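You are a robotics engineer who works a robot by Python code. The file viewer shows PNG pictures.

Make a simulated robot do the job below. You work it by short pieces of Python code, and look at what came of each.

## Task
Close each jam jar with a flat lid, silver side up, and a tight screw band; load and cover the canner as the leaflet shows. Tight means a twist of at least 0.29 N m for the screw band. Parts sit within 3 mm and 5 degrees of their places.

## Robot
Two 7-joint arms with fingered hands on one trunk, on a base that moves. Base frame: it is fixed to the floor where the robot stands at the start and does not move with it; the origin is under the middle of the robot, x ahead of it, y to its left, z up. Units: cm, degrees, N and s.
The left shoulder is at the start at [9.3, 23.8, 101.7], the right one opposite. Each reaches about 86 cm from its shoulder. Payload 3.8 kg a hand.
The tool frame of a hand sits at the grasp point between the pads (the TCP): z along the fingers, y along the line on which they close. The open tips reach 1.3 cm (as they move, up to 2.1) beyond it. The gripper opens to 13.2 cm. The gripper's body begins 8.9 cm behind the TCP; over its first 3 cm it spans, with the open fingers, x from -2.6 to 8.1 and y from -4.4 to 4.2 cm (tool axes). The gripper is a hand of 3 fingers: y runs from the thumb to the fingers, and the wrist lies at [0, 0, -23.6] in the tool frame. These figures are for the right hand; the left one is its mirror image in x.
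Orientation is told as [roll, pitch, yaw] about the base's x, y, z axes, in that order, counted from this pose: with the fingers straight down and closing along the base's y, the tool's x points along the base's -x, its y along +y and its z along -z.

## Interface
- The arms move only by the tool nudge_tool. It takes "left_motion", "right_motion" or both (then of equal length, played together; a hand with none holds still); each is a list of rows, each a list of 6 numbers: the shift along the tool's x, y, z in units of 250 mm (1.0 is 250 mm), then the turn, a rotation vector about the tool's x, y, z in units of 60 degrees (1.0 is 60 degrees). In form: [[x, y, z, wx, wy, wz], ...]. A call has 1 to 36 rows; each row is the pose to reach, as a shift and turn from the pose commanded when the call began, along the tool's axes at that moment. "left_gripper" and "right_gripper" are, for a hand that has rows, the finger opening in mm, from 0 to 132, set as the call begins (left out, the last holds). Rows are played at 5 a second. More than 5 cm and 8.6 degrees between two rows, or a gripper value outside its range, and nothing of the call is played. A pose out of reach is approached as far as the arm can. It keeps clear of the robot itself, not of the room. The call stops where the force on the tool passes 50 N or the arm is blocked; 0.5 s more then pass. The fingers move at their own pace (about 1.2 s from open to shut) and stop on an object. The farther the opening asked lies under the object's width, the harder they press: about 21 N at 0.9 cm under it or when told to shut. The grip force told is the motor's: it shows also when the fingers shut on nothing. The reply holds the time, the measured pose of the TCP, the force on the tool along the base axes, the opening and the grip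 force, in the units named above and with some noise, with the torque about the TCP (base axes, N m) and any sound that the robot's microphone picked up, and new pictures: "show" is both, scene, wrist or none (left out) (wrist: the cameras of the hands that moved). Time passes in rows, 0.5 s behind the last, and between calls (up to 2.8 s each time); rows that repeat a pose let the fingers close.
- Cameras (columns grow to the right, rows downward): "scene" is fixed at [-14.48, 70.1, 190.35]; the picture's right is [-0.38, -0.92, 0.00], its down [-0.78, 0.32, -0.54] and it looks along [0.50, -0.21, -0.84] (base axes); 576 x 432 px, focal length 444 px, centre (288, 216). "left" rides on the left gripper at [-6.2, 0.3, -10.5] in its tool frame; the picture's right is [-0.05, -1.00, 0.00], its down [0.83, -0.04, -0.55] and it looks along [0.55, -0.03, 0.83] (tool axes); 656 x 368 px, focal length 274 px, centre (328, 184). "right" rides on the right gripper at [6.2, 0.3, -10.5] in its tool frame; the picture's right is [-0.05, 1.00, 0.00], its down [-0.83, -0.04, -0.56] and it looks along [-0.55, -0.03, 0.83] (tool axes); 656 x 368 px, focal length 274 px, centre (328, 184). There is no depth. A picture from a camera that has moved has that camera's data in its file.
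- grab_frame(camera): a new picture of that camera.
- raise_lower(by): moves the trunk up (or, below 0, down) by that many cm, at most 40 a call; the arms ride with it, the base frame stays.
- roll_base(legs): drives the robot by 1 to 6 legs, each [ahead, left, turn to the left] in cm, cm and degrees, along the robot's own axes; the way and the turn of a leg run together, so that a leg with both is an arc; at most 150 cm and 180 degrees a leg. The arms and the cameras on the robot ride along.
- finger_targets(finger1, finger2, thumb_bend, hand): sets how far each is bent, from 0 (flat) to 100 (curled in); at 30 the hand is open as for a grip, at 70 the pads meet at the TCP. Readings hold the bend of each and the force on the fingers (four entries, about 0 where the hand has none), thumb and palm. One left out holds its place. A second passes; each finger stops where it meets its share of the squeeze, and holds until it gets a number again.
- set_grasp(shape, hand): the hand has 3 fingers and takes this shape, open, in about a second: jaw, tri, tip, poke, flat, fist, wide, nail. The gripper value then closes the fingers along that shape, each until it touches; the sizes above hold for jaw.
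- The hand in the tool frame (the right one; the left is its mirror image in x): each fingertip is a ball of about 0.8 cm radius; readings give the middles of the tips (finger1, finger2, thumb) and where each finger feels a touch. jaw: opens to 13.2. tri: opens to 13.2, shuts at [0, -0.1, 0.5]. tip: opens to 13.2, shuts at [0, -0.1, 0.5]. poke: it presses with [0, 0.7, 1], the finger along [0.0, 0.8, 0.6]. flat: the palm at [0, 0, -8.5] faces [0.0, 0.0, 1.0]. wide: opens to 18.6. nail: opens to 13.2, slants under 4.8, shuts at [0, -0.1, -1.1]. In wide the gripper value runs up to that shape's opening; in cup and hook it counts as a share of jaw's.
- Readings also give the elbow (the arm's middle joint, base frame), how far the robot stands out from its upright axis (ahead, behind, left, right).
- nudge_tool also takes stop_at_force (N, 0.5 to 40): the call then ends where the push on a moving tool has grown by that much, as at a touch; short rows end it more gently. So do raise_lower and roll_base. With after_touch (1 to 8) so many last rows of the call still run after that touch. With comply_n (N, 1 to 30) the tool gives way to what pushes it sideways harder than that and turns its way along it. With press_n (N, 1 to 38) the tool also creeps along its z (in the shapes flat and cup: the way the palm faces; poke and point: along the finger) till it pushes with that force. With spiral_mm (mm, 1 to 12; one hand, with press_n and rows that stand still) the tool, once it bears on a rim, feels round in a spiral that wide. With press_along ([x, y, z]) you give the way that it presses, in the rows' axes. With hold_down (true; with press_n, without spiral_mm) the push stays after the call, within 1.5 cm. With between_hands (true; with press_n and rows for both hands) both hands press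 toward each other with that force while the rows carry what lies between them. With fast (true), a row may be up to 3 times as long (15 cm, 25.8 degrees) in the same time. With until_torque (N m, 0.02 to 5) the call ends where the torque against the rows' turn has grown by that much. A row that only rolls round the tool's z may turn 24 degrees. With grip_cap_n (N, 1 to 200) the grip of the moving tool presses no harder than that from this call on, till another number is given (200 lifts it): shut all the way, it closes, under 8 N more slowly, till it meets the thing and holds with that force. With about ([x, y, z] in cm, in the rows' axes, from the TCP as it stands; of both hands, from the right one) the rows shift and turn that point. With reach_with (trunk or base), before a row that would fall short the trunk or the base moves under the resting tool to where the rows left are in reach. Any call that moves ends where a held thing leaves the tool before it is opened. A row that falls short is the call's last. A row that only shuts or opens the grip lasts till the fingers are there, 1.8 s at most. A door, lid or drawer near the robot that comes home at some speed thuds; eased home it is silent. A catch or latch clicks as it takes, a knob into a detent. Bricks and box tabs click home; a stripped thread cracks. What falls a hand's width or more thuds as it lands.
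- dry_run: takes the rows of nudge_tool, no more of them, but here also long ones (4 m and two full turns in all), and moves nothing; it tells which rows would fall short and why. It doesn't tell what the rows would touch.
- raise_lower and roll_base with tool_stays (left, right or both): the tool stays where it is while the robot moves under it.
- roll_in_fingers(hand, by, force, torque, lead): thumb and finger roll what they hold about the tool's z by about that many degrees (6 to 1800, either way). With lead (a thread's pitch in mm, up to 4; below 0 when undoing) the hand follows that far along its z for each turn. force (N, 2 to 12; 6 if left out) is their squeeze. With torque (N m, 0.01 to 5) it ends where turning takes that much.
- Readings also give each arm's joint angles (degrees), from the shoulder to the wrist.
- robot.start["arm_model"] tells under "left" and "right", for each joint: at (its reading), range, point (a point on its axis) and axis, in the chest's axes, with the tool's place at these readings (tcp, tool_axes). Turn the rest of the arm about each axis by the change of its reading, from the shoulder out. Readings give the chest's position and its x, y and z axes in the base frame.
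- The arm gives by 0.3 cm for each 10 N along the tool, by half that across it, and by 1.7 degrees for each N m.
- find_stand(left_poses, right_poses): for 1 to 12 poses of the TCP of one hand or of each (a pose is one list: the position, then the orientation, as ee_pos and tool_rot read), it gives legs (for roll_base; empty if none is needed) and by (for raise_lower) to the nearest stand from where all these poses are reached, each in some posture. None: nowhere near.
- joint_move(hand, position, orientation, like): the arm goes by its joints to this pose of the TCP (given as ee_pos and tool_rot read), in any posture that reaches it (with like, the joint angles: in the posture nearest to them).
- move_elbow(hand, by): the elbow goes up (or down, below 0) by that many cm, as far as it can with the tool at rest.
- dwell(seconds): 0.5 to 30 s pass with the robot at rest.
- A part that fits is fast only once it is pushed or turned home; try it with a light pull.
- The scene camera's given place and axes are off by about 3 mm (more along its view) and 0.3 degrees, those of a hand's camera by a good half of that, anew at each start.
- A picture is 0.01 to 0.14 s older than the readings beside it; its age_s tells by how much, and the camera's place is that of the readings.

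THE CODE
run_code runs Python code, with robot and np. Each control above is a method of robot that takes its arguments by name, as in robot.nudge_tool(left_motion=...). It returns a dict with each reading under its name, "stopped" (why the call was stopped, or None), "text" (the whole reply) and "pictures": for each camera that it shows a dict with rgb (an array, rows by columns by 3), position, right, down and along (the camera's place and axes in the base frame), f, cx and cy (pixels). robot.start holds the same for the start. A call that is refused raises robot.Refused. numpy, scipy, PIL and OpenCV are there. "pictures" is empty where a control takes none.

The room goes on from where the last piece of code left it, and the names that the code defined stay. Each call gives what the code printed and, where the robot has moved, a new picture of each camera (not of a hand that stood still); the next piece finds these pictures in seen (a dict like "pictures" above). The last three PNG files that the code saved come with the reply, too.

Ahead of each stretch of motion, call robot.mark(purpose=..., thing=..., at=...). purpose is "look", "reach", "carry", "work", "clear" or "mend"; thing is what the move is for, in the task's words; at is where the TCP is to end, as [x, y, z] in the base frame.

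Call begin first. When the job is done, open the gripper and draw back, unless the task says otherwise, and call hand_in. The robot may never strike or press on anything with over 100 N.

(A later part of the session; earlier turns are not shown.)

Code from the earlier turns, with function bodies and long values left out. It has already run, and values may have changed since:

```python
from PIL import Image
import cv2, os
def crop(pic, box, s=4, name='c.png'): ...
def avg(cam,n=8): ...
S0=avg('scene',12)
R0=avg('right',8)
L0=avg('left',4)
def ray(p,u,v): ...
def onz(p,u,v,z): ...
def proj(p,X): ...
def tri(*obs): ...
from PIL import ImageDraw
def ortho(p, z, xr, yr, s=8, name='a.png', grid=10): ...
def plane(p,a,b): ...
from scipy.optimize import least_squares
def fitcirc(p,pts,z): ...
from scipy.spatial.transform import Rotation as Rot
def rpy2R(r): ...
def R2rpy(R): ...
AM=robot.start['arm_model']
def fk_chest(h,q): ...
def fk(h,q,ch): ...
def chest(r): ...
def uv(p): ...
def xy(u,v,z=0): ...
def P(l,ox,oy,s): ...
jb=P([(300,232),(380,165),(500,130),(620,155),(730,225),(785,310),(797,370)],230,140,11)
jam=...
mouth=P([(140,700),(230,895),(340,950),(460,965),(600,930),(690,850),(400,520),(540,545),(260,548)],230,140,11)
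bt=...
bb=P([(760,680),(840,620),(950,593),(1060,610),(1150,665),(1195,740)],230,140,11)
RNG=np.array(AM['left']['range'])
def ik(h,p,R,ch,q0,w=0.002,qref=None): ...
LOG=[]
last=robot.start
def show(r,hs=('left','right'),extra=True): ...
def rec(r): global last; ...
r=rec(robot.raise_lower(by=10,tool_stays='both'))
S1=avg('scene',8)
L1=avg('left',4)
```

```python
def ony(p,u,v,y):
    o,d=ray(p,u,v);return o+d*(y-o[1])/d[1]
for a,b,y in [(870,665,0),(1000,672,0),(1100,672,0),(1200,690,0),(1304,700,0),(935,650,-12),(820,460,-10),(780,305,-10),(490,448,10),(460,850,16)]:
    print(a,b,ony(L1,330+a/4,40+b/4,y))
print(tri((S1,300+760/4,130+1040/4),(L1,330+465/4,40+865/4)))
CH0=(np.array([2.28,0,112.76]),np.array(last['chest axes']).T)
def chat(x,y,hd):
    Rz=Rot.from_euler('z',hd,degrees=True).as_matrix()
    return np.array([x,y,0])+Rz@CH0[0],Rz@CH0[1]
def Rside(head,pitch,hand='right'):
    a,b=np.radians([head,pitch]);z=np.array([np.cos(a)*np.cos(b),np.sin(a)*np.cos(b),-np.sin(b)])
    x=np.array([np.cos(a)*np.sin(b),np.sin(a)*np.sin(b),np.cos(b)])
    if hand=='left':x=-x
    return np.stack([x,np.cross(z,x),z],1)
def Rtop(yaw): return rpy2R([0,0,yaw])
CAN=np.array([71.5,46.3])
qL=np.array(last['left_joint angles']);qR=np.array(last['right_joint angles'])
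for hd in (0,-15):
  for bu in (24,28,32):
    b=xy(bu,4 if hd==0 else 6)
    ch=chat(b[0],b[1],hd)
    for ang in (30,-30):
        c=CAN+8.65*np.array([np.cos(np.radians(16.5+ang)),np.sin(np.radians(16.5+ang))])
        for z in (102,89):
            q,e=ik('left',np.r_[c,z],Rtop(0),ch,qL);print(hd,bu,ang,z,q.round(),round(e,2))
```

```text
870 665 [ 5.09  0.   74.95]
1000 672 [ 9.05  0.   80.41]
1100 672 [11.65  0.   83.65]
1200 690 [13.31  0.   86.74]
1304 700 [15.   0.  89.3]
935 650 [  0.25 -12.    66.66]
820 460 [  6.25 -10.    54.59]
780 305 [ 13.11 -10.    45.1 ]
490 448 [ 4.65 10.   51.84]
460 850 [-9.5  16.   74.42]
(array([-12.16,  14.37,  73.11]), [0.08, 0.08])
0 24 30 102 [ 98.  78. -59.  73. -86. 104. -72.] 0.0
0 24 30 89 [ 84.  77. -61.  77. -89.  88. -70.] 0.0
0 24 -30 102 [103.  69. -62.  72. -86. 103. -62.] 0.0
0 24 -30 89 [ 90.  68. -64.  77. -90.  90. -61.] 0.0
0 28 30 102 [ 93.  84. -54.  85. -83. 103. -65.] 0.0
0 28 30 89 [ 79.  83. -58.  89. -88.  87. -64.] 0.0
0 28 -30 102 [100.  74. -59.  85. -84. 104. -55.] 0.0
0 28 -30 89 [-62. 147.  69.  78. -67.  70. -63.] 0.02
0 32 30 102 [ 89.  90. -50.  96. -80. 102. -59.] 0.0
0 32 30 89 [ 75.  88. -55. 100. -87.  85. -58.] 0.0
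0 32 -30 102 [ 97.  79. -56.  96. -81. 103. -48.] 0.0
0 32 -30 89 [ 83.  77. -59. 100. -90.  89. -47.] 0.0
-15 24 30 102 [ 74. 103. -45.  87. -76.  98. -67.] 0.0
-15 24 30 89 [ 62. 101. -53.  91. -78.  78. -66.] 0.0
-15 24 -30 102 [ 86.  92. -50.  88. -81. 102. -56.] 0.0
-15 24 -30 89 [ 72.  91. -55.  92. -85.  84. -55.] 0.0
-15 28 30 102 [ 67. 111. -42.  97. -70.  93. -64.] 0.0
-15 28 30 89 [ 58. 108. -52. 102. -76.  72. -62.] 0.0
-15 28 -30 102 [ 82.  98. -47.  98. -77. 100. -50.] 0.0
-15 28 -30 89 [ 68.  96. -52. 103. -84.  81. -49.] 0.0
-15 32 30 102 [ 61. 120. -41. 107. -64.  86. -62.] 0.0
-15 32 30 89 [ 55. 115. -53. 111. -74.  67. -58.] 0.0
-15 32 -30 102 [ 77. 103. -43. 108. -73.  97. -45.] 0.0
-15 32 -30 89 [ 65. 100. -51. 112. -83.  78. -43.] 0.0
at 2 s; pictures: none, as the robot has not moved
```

```python
rs=[robot.grab_frame(camera='left') for i in range(8)]
print(rs[0].keys())
print(np.array([r['pictures']['left']['position'] for r in rs]).std(0)*10, np.array([r['pictures']['left']['along'] for r in rs]).std(0)*573)
print(rs[0]['text'])
def avg(cam,n=6):
    rs=[robot.grab_frame(camera=cam) for i in range(n)]
    ps=[r['pictures'][cam] for r in rs]
    p=dict(ps[-1]); p['rgb']=np.mean([q['rgb'].astype(np.float32) for q in ps],0)
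    p['position']=np.mean([q['position'] for q in ps],0)
    M=np.mean([np.stack([q['right'],q['down'],q['along']],1) for q in ps],0)
    U,_,Vt=np.linalg.svd(M);M=U@Vt;p['right'],p['down'],p['along']=M.T
    p['cam']=cam
    return p
def pose(h,r=None):
    r=r or last
    return np.array(r[h+'_ee_pos'],float),rpy2R(r[h+'_tool_rot'])
def drive_to(x,y,hd=0,**kw):
    bx,by,bh=last['robot x, y, heading'];a=np.radians(bh)
    dx,dy=x-bx,y-by
    dh=hd-bh if abs(hd-bh)>1.5 else 0
    a+=np.radians(dh)/2
    leg=[float(dx*np.cos(a)+dy*np.sin(a)),float(-dx*np.sin(a)+dy*np.cos(a)),float(dh)]
    r=rec(robot.roll_base(legs=[leg],**kw));show(r);return r
robot.mark(purpose='reach',thing='flat lid',at=[46.5,37,107])
r=drive_to(16.3,-7.3);print(r['text'])
```

```text
dict_keys(['stopped', 'text', 'taken', 'pictures'])
[0. 0. 0.] [0. 0. 0.]
taken
t=4.1 stopped=None
 left: p=[46.17, 37.39, 107.1] rot=[0.0, 0.0, 0.2] F=[0.4, -0.6, 0.6] T=[0.0, 0.04, -0.01] open=13.21 grip=0.2
   q=[67.5, 135.6, -41.3, 119.7, -53.2, 85.5, -75.4] elbow=[16.5, 42.57, 131.45]
 right: p=[53.02, -2.79, 105.16] rot=[-0.1, 0.0, 0.1] F=[0.9, 0.0, -0.5] T=[-0.03, 0.02, -0.01] open=13.18 grip=0.1
   q=[117.6, 32.2, -58.6, 102.4, 104.2, -104.4, 9.1] elbow=[54.69, -31.52, 120.78]
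 base=[16.18, -7.37, 0.1] chest=[18.41, -7.39, 112.77] pitch=20.2
time_s: 4.1
left_ee_pos: [46.17, 37.39, 107.1]
left_tool_rot: [0.0, 0.0, 0.2]
left_wrist_force: [0.4, -0.6, 0.6]
left_wrist_torque: [0.0, 0.04, -0.01]
left_opening: 13.21
left_finger_force: 0.2
left_shape: jaw
left_bend: [30.0, 30.0, 30.0]
left_finger forces: [0.0, 0.1, 0.0, 0.0, 0.0, 0.1]
left_fingertips: [[-1.23, 7.44, 0.54], [1.31, 7.38, 0.54], [0.01, -7.55, 0.44]]
left_joint angles: [67.5, 135.6, -41.3, 119.7, -53.2, 85.5, -75.4]
left_elbow: [16.5, 42.57, 131.45]
right_ee_pos: [53.02, -2.79, 105.16]
right_tool_rot: [-0.1, 0.0, 0.1]
right_wrist_force: [0.9, 0.0, -0.5]
right_wrist_torque: [-0.03, 0.02, -0.01]
right_opening: 13.18
right_finger_force: 0.1
right_shape: jaw
right_bend: [30.0, 30.0, 30.0]
right_finger forces: [0.0, 0.0, 0.1, 0.0, 0.0, 0.0]
right_fingertips: [[1.24, 7.48, 0.52], [-1.16, 7.36, 0.52], [-0.1, -7.59, 0.48]]
right_joint angles: [117.6, 32.2, -58.6, 102.4, 104.2, -104.4, 9.1]
right_elbow: [54.69, -31.52, 120.78]
trunk travel left (down, up): [-42.4, 5.7]
robot x, y, heading: [16.18, -7.37, 0.1]
stands out: [45.2, 28.0, 57.2, 31.5]
chest position: [18.41, -7.39, 112.77]
chest axes: [[0.9386, 0.0036, -0.3451], [-0.0038, 1.0, 0.0002], [0.3451, 0.0011, 0.9386]]
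at 4 s; pictures: scene, right, left
```

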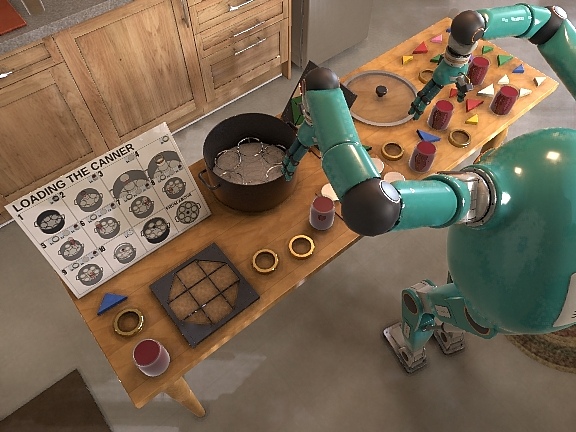

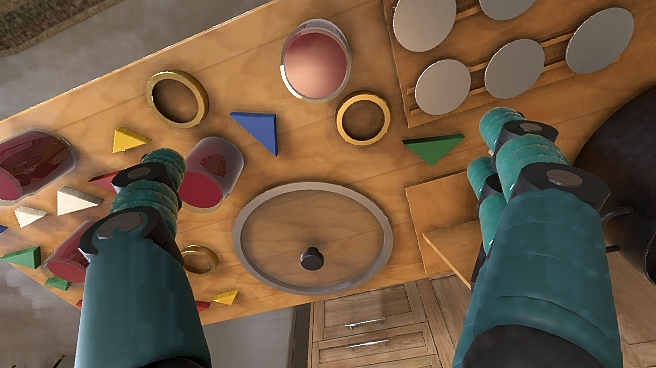

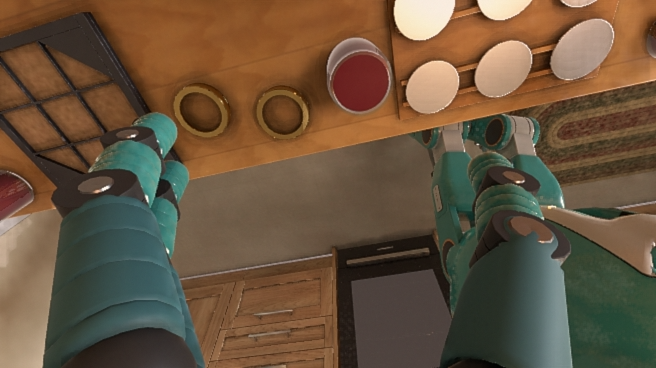

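```python
S2=avg('scene',6);L2=avg('left');R2=avg('right')
from scipy.ndimage import map_coordinates,gaussian_filter1d
def circ3(c,r,ang,R=None):
    d=np.stack([np.cos(ang),np.sin(ang),0*ang],-1)
    if R is not None: d=d@R.T
    return np.asarray(c)+r*d
def edges(p,c,r,h=0,w=3,n=90,side=None,sign=0,chan=None,thr=4,R=None,mask=None):
    """edge points near the circle (centre c, radius r); h>0: silhouette of a disc that thick. returns uv, and a flag near"""
    ang=np.arange(n)*2*np.pi/n
    d=circ3([0,0,0],1,ang,R);X=np.asarray(c)+r*d
    near=((p['position']-X)*d).sum(1)>0
    dz=np.array([0,0,1.]) if R is None else R[:,2]
    X=X-np.outer(near*h,dz)
    U=proj(p,X);T=proj(p,X+0.01*np.cross(dz,d))-U
    N=np.stack([T[:,1],-T[:,0]],1);N/=np.linalg.norm(N,axis=1)[:,None]
    N*=np.sign((N*(proj(p,X+0.01*d)-U)).sum(1))[:,None]
    Tn=np.stack([-N[:,1],N[:,0]],1)
    s=np.arange(-w-1.5,w+1.51,0.25)
    img=p['rgb'].astype(np.float32)
    if chan is not None: img=(img@np.array(chan,np.float32))[...,None]
    prof=0
    for t in(-1,0,1):
        Q=U[:,None]+N[:,None]*s[None,:,None]+t*Tn[:,None]
        prof=prof+np.stack([map_coordinates(img[...,k],[Q[...,1]-.5,Q[...,0]-.5],order=1,mode='nearest') for k in range(img.shape[2])],-1)/3
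    g=gaussian_filter1d(prof,2.0,axis=1,order=1)*4
    m=np.linalg.norm(g,axis=2)
    if sign: m=m*(np.sign(g.sum(2))==sign)
    out=[];fl=[]
    H,W=img.shape[:2]
    for i in range(n):
        if side=='near' and not near[i] or side=='far' and near[i]: continue
        k=6+np.argmax(m[i,6:-6])
        if m[i,k]<thr or m[i,k]<m[i,k-1] or m[i,k]<m[i,k+1]: continue
        a,b,cc=m[i,k-1:k+2];off=0.5*(a-cc)/(a-2*b+cc-1e-9)
        q=U[i]+N[i]*(s[k]+0.25*off)
        if not(3<q[0]<W-3 and 3<q[1]<H-3): continue
        if mask is not None and mask[int(q[1]),int(q[0])]: continue
        out.append(q);fl.append(near[i])
    return np.array(out).reshape(-1,2),np.array(fl,bool)
def tealmask(p,dil=3):
    a=p['rgb'].astype(np.float32);m=((a[...,1]>a[...,0]+12)&(a[...,2]>a[...,0]+4)).astype(np.uint8)
    m=cv2.morphologyEx(m,cv2.MORPH_OPEN,np.ones((3,3),np.uint8));m=cv2.morphologyEx(m,cv2.MORPH_CLOSE,np.ones((15,15),np.uint8))
    return cv2.dilate(m,np.ones((2*dil+1,2*dil+1),np.uint8))>0
def back(p,U,z):
    D=p['along']+np.outer((U[:,0]-p['cx'])/p['f'],p['right'])+np.outer((U[:,1]-p['cy'])/p['f'],p['down'])
    t=(z-p['position'][2])/D[:,2]
    return p['position']+D*t[:,None],t
def cres(p,U,near,c,r,h=0):
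    X,t=back(p,U,c[2]-h*near)
    return (np.linalg.norm(X[:,:2]-c[:2],axis=1)-r)*p['f']/t
def track(p,c,r,h=0,ws=(8,4,2),freer=True,**kw):
    c=np.array(c,float)
    if 'mask' not in kw and p.get('cam')!='scene': kw['mask']=tealmask(p)
    for w in ws:
        U,nr=edges(p,c,r,h,w,**kw)
        if len(U)<8: return None
        f=lambda q:cres(p,U,nr,np.r_[q[:2],c[2]],q[2] if freer else r,h)
        s=least_squares(f,[c[0],c[1],r],loss='cauchy',f_scale=0.4 if w<=3 else 1.0)
        c[:2]=s.x[:2];r=s.x[2] if freer else r
    ok=np.abs(s.fun)<1.0
    return dict(c=c,r=r,h=h,U=U[ok],near=nr[ok],rms=float(np.std(s.fun[ok])),n=int(ok.sum()),p=p)
def overlay(p,trs=(),circs=(),name='a.png',s=2.5,box=None):
    H,W=p['rgb'].shape[:2];box=box or(0,0,W,H)
    im=Image.fromarray(np.clip(p['rgb'],0,255).astype(np.uint8)).crop(box);im=im.resize((int(im.width*s),int(im.height*s)),Image.BICUBIC);d=ImageDraw.Draw(im)
    for t in trs:
        if t is None: continue
        for q in (t['U']-box[:2])*s: d.ellipse([q[0]-1,q[1]-1,q[0]+1,q[1]+1],fill=(0,255,0))
    for c,r in circs:
        for q in (proj(p,circ3(c,r,np.arange(60)*np.pi/30))-box[:2])*s: d.ellipse([q[0]-1,q[1]-1,q[0]+1,q[1]+1],fill=(0,120,255))
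    im.save(name)
def pr(n,t): print(n,None if t is None else (t['c'].round(2),round(float(t['r']),3),t['n'],round(t['rms'],2)))
ZL=80.4
obs=[]
R0['cam']='right';S0['cam']='scene';L0['cam']='left'
for nm,p,lst in [('R0',R0,{'FR':(355,155),'FM':(419,134),'FL':(487,112),'BR':(376,196),'BM':(430,186)}),
                 ('R2',R2,{'FR':(424,18),'BR':(443,87),'BM':(515,68),'BL':(600,41)}),
                 ('L2',L2,{'FL':(432,87),'FM':(503,69),'FR':(582,49),'BL':(424,10)})]:
    trs=[]
    for k,q in lst.items():
        t=track(p,onz(p,*q,ZL),3.4,h=0.15,ws=(5,3,2),chan=(-0.3,0,1),sign=-1);pr(nm+k,t);trs.append(t);obs.append((nm,'lid'+k,t))
    overlay(p,trs,name=nm+'.png')
```

```text
R0FR (array([49.48,  7.82, 80.4 ]), 3.386, 90, 0.16)
R0FM (array([46.72, 16.55, 80.4 ]), 3.39, 90, 0.12)
R0FL (array([44.01, 24.97, 80.4 ]), 3.394, 63, 0.12)
R0BR (array([57.23, 11.21, 80.4 ]), 3.382, 90, 0.19)
R0BM (array([55.49, 19.47, 80.4 ]), 3.384, 90, 0.16)
R2FR (array([48.73,  8.04, 80.4 ]), 3.404, 57, 0.1)
R2BR (array([56.51, 11.43, 80.4 ]), 3.397, 90, 0.09)
R2BM (array([54.78, 19.7 , 80.4 ]), 3.39, 90, 0.15)
R2BL (array([52.19, 28.5 , 80.4 ]), 3.387, 90, 0.15)
L2FL (array([43.66, 23.61, 80.4 ]), 3.395, 90, 0.15)
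L2FM (array([46.36, 15.25, 80.4 ]), 3.392, 90, 0.14)
L2FR (array([49.09,  6.57, 80.4 ]), 3.39, 90, 0.19)
L2BL (array([52.52, 26.92, 80.4 ]), 3.39, 48, 0.11)
at 4 s; pictures: R0.png, R2.png, L2.png
```

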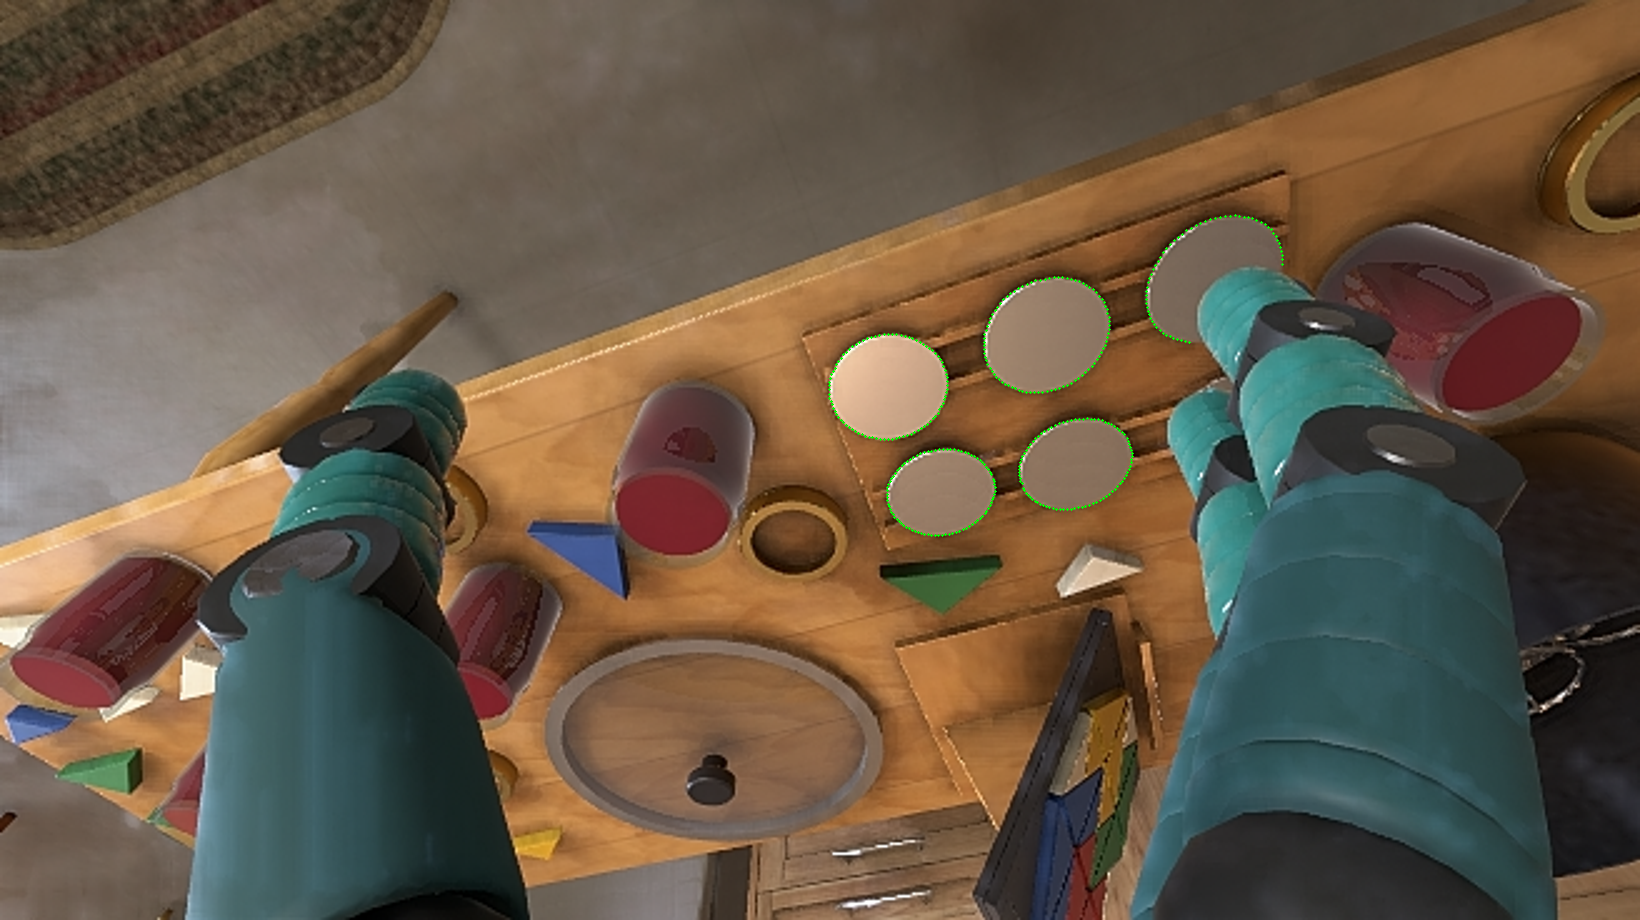

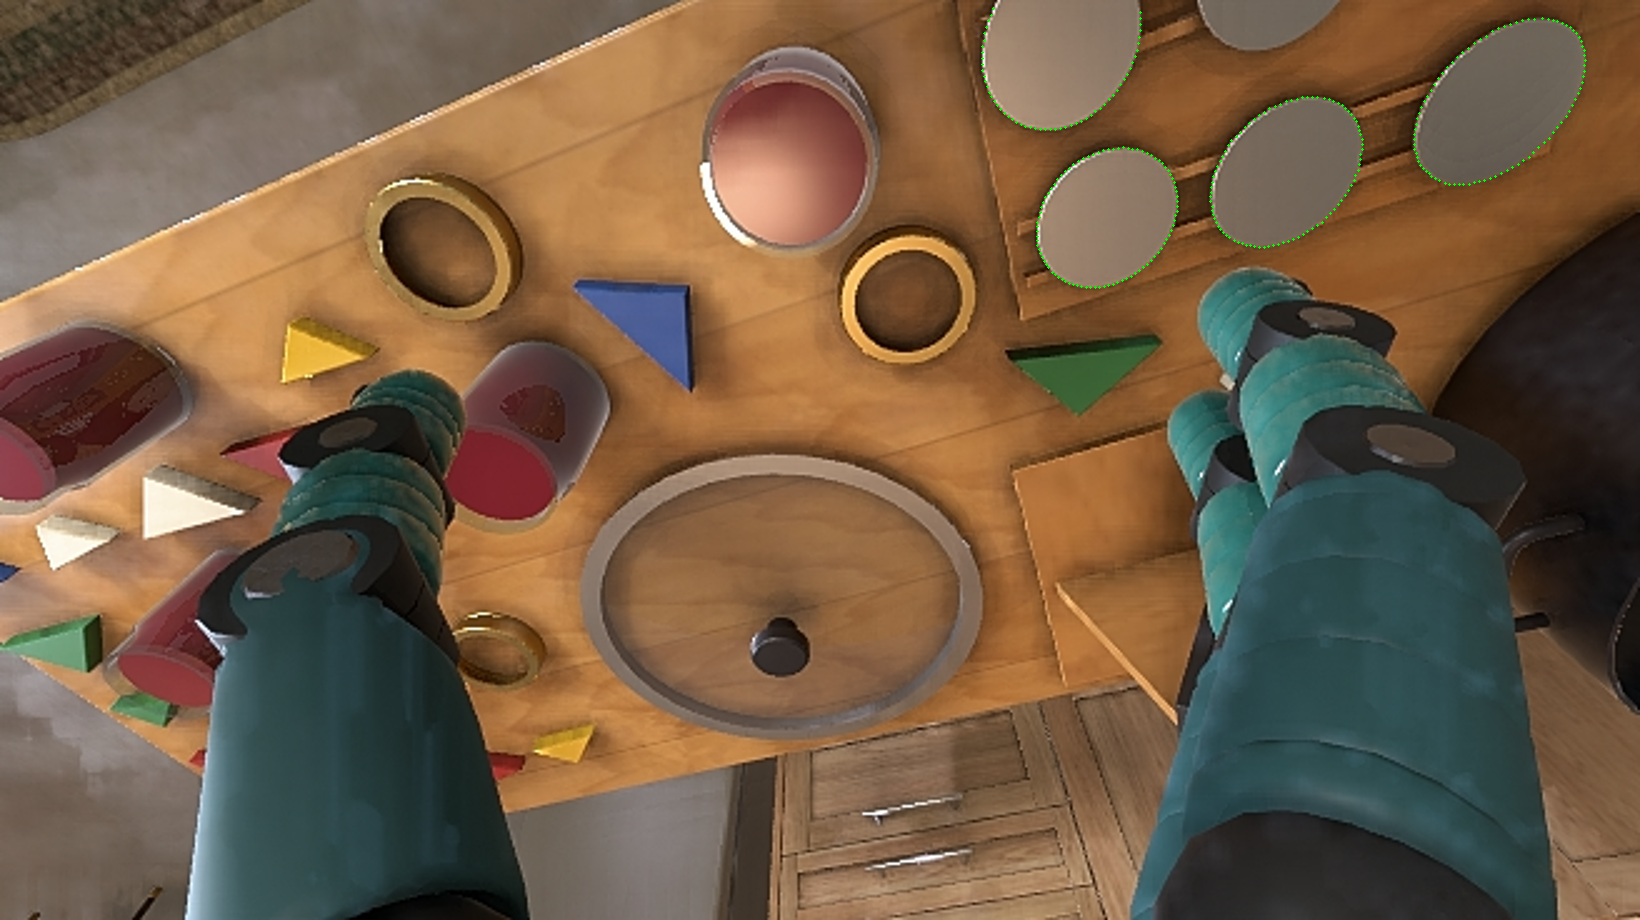

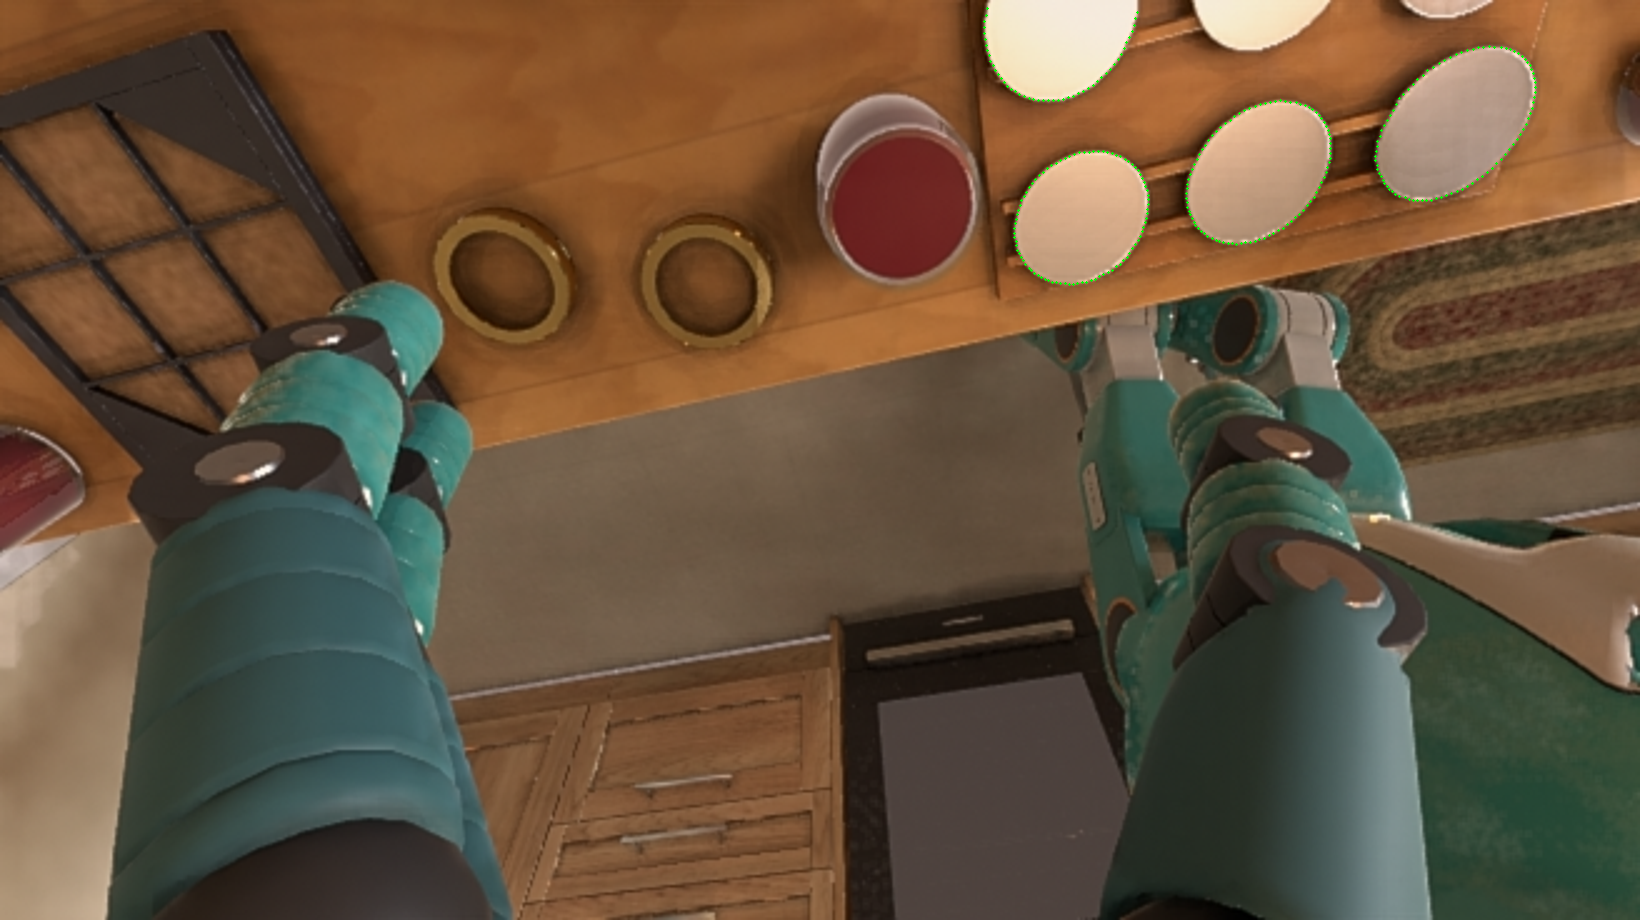

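```python
VIEWS={'R0':R0,'R2':R2,'L2':L2,'S2':S2,'S0':S0}
CAL={'left':np.zeros(6),'right':np.zeros(6),'scene':np.zeros(6)}
def adj(p,d):
    M=np.stack([p['right'],p['down'],p['along']],1)
    q=dict(p);q['position']=p['position']+M@d[:3]
    M=M@Rot.from_rotvec(np.radians(d[3:])).as_matrix();q['right'],q['down'],q['along']=M.T
    return q
def cal(p): 
    q=adj(p,CAL[p['cam']]);return q
def kind(o): return o.split('_')[0]
obs=[(a,'lid_'+b[3:],t) for a,b,t in obs]
Z={'lid':81.7,'hole':81.0,'jam':87.6};RAD={'lid':3.27,'hole':2.8,'jam':2.8}
def addobs(nm,lst,show_=True,**kw0):
    p=cal(VIEWS[nm]);trs=[]
    for o,q in lst.items():
        k=kind(o);kw=dict(KW[k]);kw.update(kw0)
        c=onz(p,*q,Z[k]) if len(q)==2 else np.array(q,float)
        t=track(p,c,RAD[k],**kw);pr(nm+' '+o,t)
        if t is not None: trs.append(t);obs.append((nm,o,t))
    if show_: overlay(p,trs,name=nm+'.png')
KW={'lid':dict(h=0.15,ws=(5,3,2),chan=(-0.3,0,1),sign=-1),'hole':dict(ws=(4,2,1.5),chan=(.4,.6,0),sign=1),'jam':dict(ws=(4,2,1.5),chan=(0,1,0),sign=1)}
addobs('R2',{'hole_B4':(363,120),'hole_B5':(175,100),'jam_J4':(201,191)})
addobs('R0',{'hole_B4':(317,216),'jam_J3':(269,206),'jam_J2':(605,141)},False)
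addobs('L2',{'hole_B2':(201,112),'hole_B3':(283,115),'jam_J2':(361,83)})
addobs('S2',{'hole_B2':(265,261),'hole_B3':(301,246),'hole_B1':(128,321),'hole_B4':(392,150),'hole_B5':(460,136),'jam_J2':(323,205),'jam_J1':(147,351),'jam_J3':(426,149),'jam_J4':(443,106),'jam_J5':(509,92),'jam_J6':(480,62)},ws=(3,2,1.5))
addobs('S0',{'lid_FR':(394,180),'lid_BR':(373,166),'lid_FM':(375,195),'hole_B6':(429,76),'hole_B4':(392,150)},False,ws=(3,2,1.5))
POS={}
def bundle(obs,verbose=True,sub=2):
    vs=sorted({a for a,b,t in obs});os_=sorted({b for a,b,t in obs});ks=sorted({kind(o) for o in os_});cams=list(CAL)
    x0=np.r_[np.concatenate([CAL[c] for c in cams]),np.zeros(6*len(vs)),np.concatenate([[Z[k],RAD[k]] for k in ks]),np.concatenate([[t['c'][:2] for a,b,t in obs if b==o][-1] for o in os_])]
    i1=18;i2=i1+6*len(vs);i3=i2+2*len(ks)
    sc=np.concatenate([[.17]*6 if c!='scene' else [.3,.3,.6,.3,.3,.3] for c in cams])
    sv=np.concatenate([[.07]*3+[.06]*3 if VIEWS[v]['cam']!='scene' else [1e-3]*6 for v in vs])
    def f(x):
        ps={v:adj(VIEWS[v],x[6*cams.index(VIEWS[v]['cam']):][:6]+x[i1+6*i:][:6]) for i,v in enumerate(vs)}
        out=[x[:18]/sc,x[i1:i2]/sv]
        for a,b,t in obs:
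            k=ks.index(kind(b));o=os_.index(b)
            e=cres(ps[a],t['U'][::sub],t['near'][::sub],np.r_[x[i3+2*o:][:2],x[i2+2*k]],x[i2+2*k+1],t['h'])
            out.append(e/0.7)
        return np.concatenate(out)
    s=least_squares(f,x0,x_scale='jac');x=s.x
    sd=np.sqrt(np.diag(np.linalg.pinv(s.jac.T@s.jac)))
    for i,c in enumerate(cams):
        CAL[c]=x[6*i:6*i+6].copy()
        if verbose: print(c,CAL[c],'sd',sd[6*i:6*i+6])
    for i,k in enumerate(ks):
        Z[k],RAD[k]=x[i2+2*i:][:2]
        if verbose: print(k,'z',round(Z[k],2),'r',round(RAD[k],3),sd[i2+2*i:][:2])
    for i,o in enumerate(os_):
        POS[o]=np.r_[x[i3+2*i:][:2],Z[kind(o)]]
        if verbose: print(o,POS[o],uv(POS[o]),sd[i3+2*i:][:2])
    if verbose:
        for i,v in enumerate(vs): print(v,x[i1+6*i:][:6])
        print('rms px',np.std(s.fun[i2:])*0.7)
bundle(obs)
```

```text
R2 hole_B4 (array([60.05,  1.49, 81.  ]), 2.816, 90, 0.08)
R2 hole_B5 (array([ 56.31, -22.33,  81.  ]), 2.816, 90, 0.16)
R2 jam_J4 (array([ 65.7 , -19.73,  87.6 ]), 2.671, 65, 0.4)
R0 hole_B4 (array([60.26,  1.54, 81.  ]), 2.799, 90, 0.12)
R0 jam_J3 (array([52.51, -4.05, 87.6 ]), 2.727, 70, 0.46)
R0 jam_J2 (array([45.43, 35.06, 87.6 ]), 2.591, 57, 0.46)
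L2 hole_B2 (array([38.84, 54.37, 81.  ]), 2.776, 90, 0.12)
L2 hole_B3 (array([39.12, 43.3 , 81.  ]), 2.789, 90, 0.11)
L2 jam_J2 (array([45.51, 34.06, 87.6 ]), 3.001, 71, 0.43)
S2 hole_B2 (array([39.48, 54.62, 81.  ]), 2.759, 90, 0.08)
S2 hole_B3 (array([39.81, 43.57, 81.  ]), 2.751, 90, 0.09)
S2 hole_B1 (array([36.52, 92.94, 81.  ]), 2.763, 85, 0.08)
S2 hole_B4 (array([61.23,  1.95, 81.  ]), 2.768, 90, 0.08)
S2 hole_B5 (array([ 57.53, -21.47,  81.  ]), 2.773, 81, 0.27)
S2 jam_J2 (array([46.5 , 34.17, 87.6 ]), 2.698, 90, 0.35)
S2 jam_J1 (array([24.52, 89.13, 87.6 ]), 2.884, 90, 0.3)
S2 jam_J3 (array([53.41, -3.84, 87.6 ]), 2.627, 75, 0.4)
S2 jam_J4 (array([ 66.79, -19.13,  87.6 ]), 2.537, 81, 0.39)
S2 jam_J5 (array([ 64.09, -42.71,  87.6 ]), 2.855, 54, 0.09)
S2 jam_J6 (array([ 80.87, -43.52,  87.6 ]), 2.345, 75, 0.4)
S0 lid_FR (array([49.8 ,  8.09, 81.7 ]), 3.227, 90, 0.17)
S0 lid_BR (array([57.2 , 11.37, 81.7 ]), 3.276, 90, 0.16)
S0 lid_FM (array([47.12, 16.43, 81.7 ]), 3.255, 90, 0.13)
S0 hole_B6 (array([ 87.55, -28.41,  81.  ]), 2.869, 86, 0.29)
S0 hole_B4 (array([61.23,  1.95, 81.  ]), 2.771, 90, 0.08)
left [0.02 0.24 0.03 0.3  0.28 0.12] sd [0.13 0.13 0.13 0.14 0.1  0.11]
right [-0.17  0.27  0.1  -0.45  0.19  0.17] sd [0.14 0.13 0.13 0.11 0.09 0.1 ]
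scene [-0.57  0.65  0.82  0.34  0.63  0.11] sd [0.23 0.23 0.41 0.11 0.11 0.11]
hole z 81.63 r 2.757 [0.19 0.01]
jam z 88.7 r 2.7 [0.17 0.01]
lid z 82.15 r 3.253 [0.18 0.01]
hole_B1 [36.24 91.7  81.63] [60.79 77.63] [0.2 0.3]
hole_B2 [39.05 53.82 81.63] [52.73 40.52] [0.15 0.17]
hole_B3 [39.32 42.95 81.63] [49.9  30.02] [0.14 0.15]
hole_B4 [60.51  1.42 81.63] [ 58.43 -15.83] [0.16 0.15]
hole_B5 [ 56.79 -22.04  81.63] [ 48.19 -37.26] [0.17 0.21]
hole_B6 [ 86.76 -29.3   81.63] [ 74.86 -52.73] [0.25 0.25]
jam_J1 [24.16 88.01 88.7 ] [48.16 77.52] [0.19 0.28]
jam_J2 [45.68 33.98 88.7 ] [53.45 19.61] [0.13 0.13]
jam_J3 [52.3  -3.92 88.7 ] [ 49.03 -18.61] [0.15 0.16]
jam_J4 [ 65.62 -19.26  88.7 ] [ 57.44 -37.1 ] [0.18 0.2 ]
jam_J5 [ 63.02 -42.92  88.7 ] [ 48.23 -59.05] [0.21 0.28]
jam_J6 [ 79.53 -43.83  88.7 ] [ 63.81 -64.61] [0.24 0.29]
lid_BL [52.55 27.15 82.15] [58.09 11.11] [0.14 0.13]
lid_BM [55.05 18.73 82.15] [58.11  2.32] [0.15 0.13]
lid_BR [56.7  10.8  82.15] [57.43 -5.75] [0.15 0.14]
lid_FL [44.03 23.97 82.15] [49.03 10.48] [0.14 0.13]
lid_FM [46.62 15.92 82.15] [49.22  2.03] [0.14 0.13]
lid_FR [49.24  7.56 82.15] [49.36 -6.74] [0.14 0.14]
L2 [0.   0.04 0.01 0.04 0.04 0.01]
R0 [-0.09  0.01  0.02 -0.    0.02  0.08]
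R2 [ 0.06  0.04 -0.01 -0.05 -0.   -0.06]
S0 [-0.  0.  0. -0. -0.  0.]
S2 [ 0. -0. -0.  0.  0. -0.]
rms px 0.5154855242028838
at 4 s; pictures: R2.png, L2.png, S2.png
```

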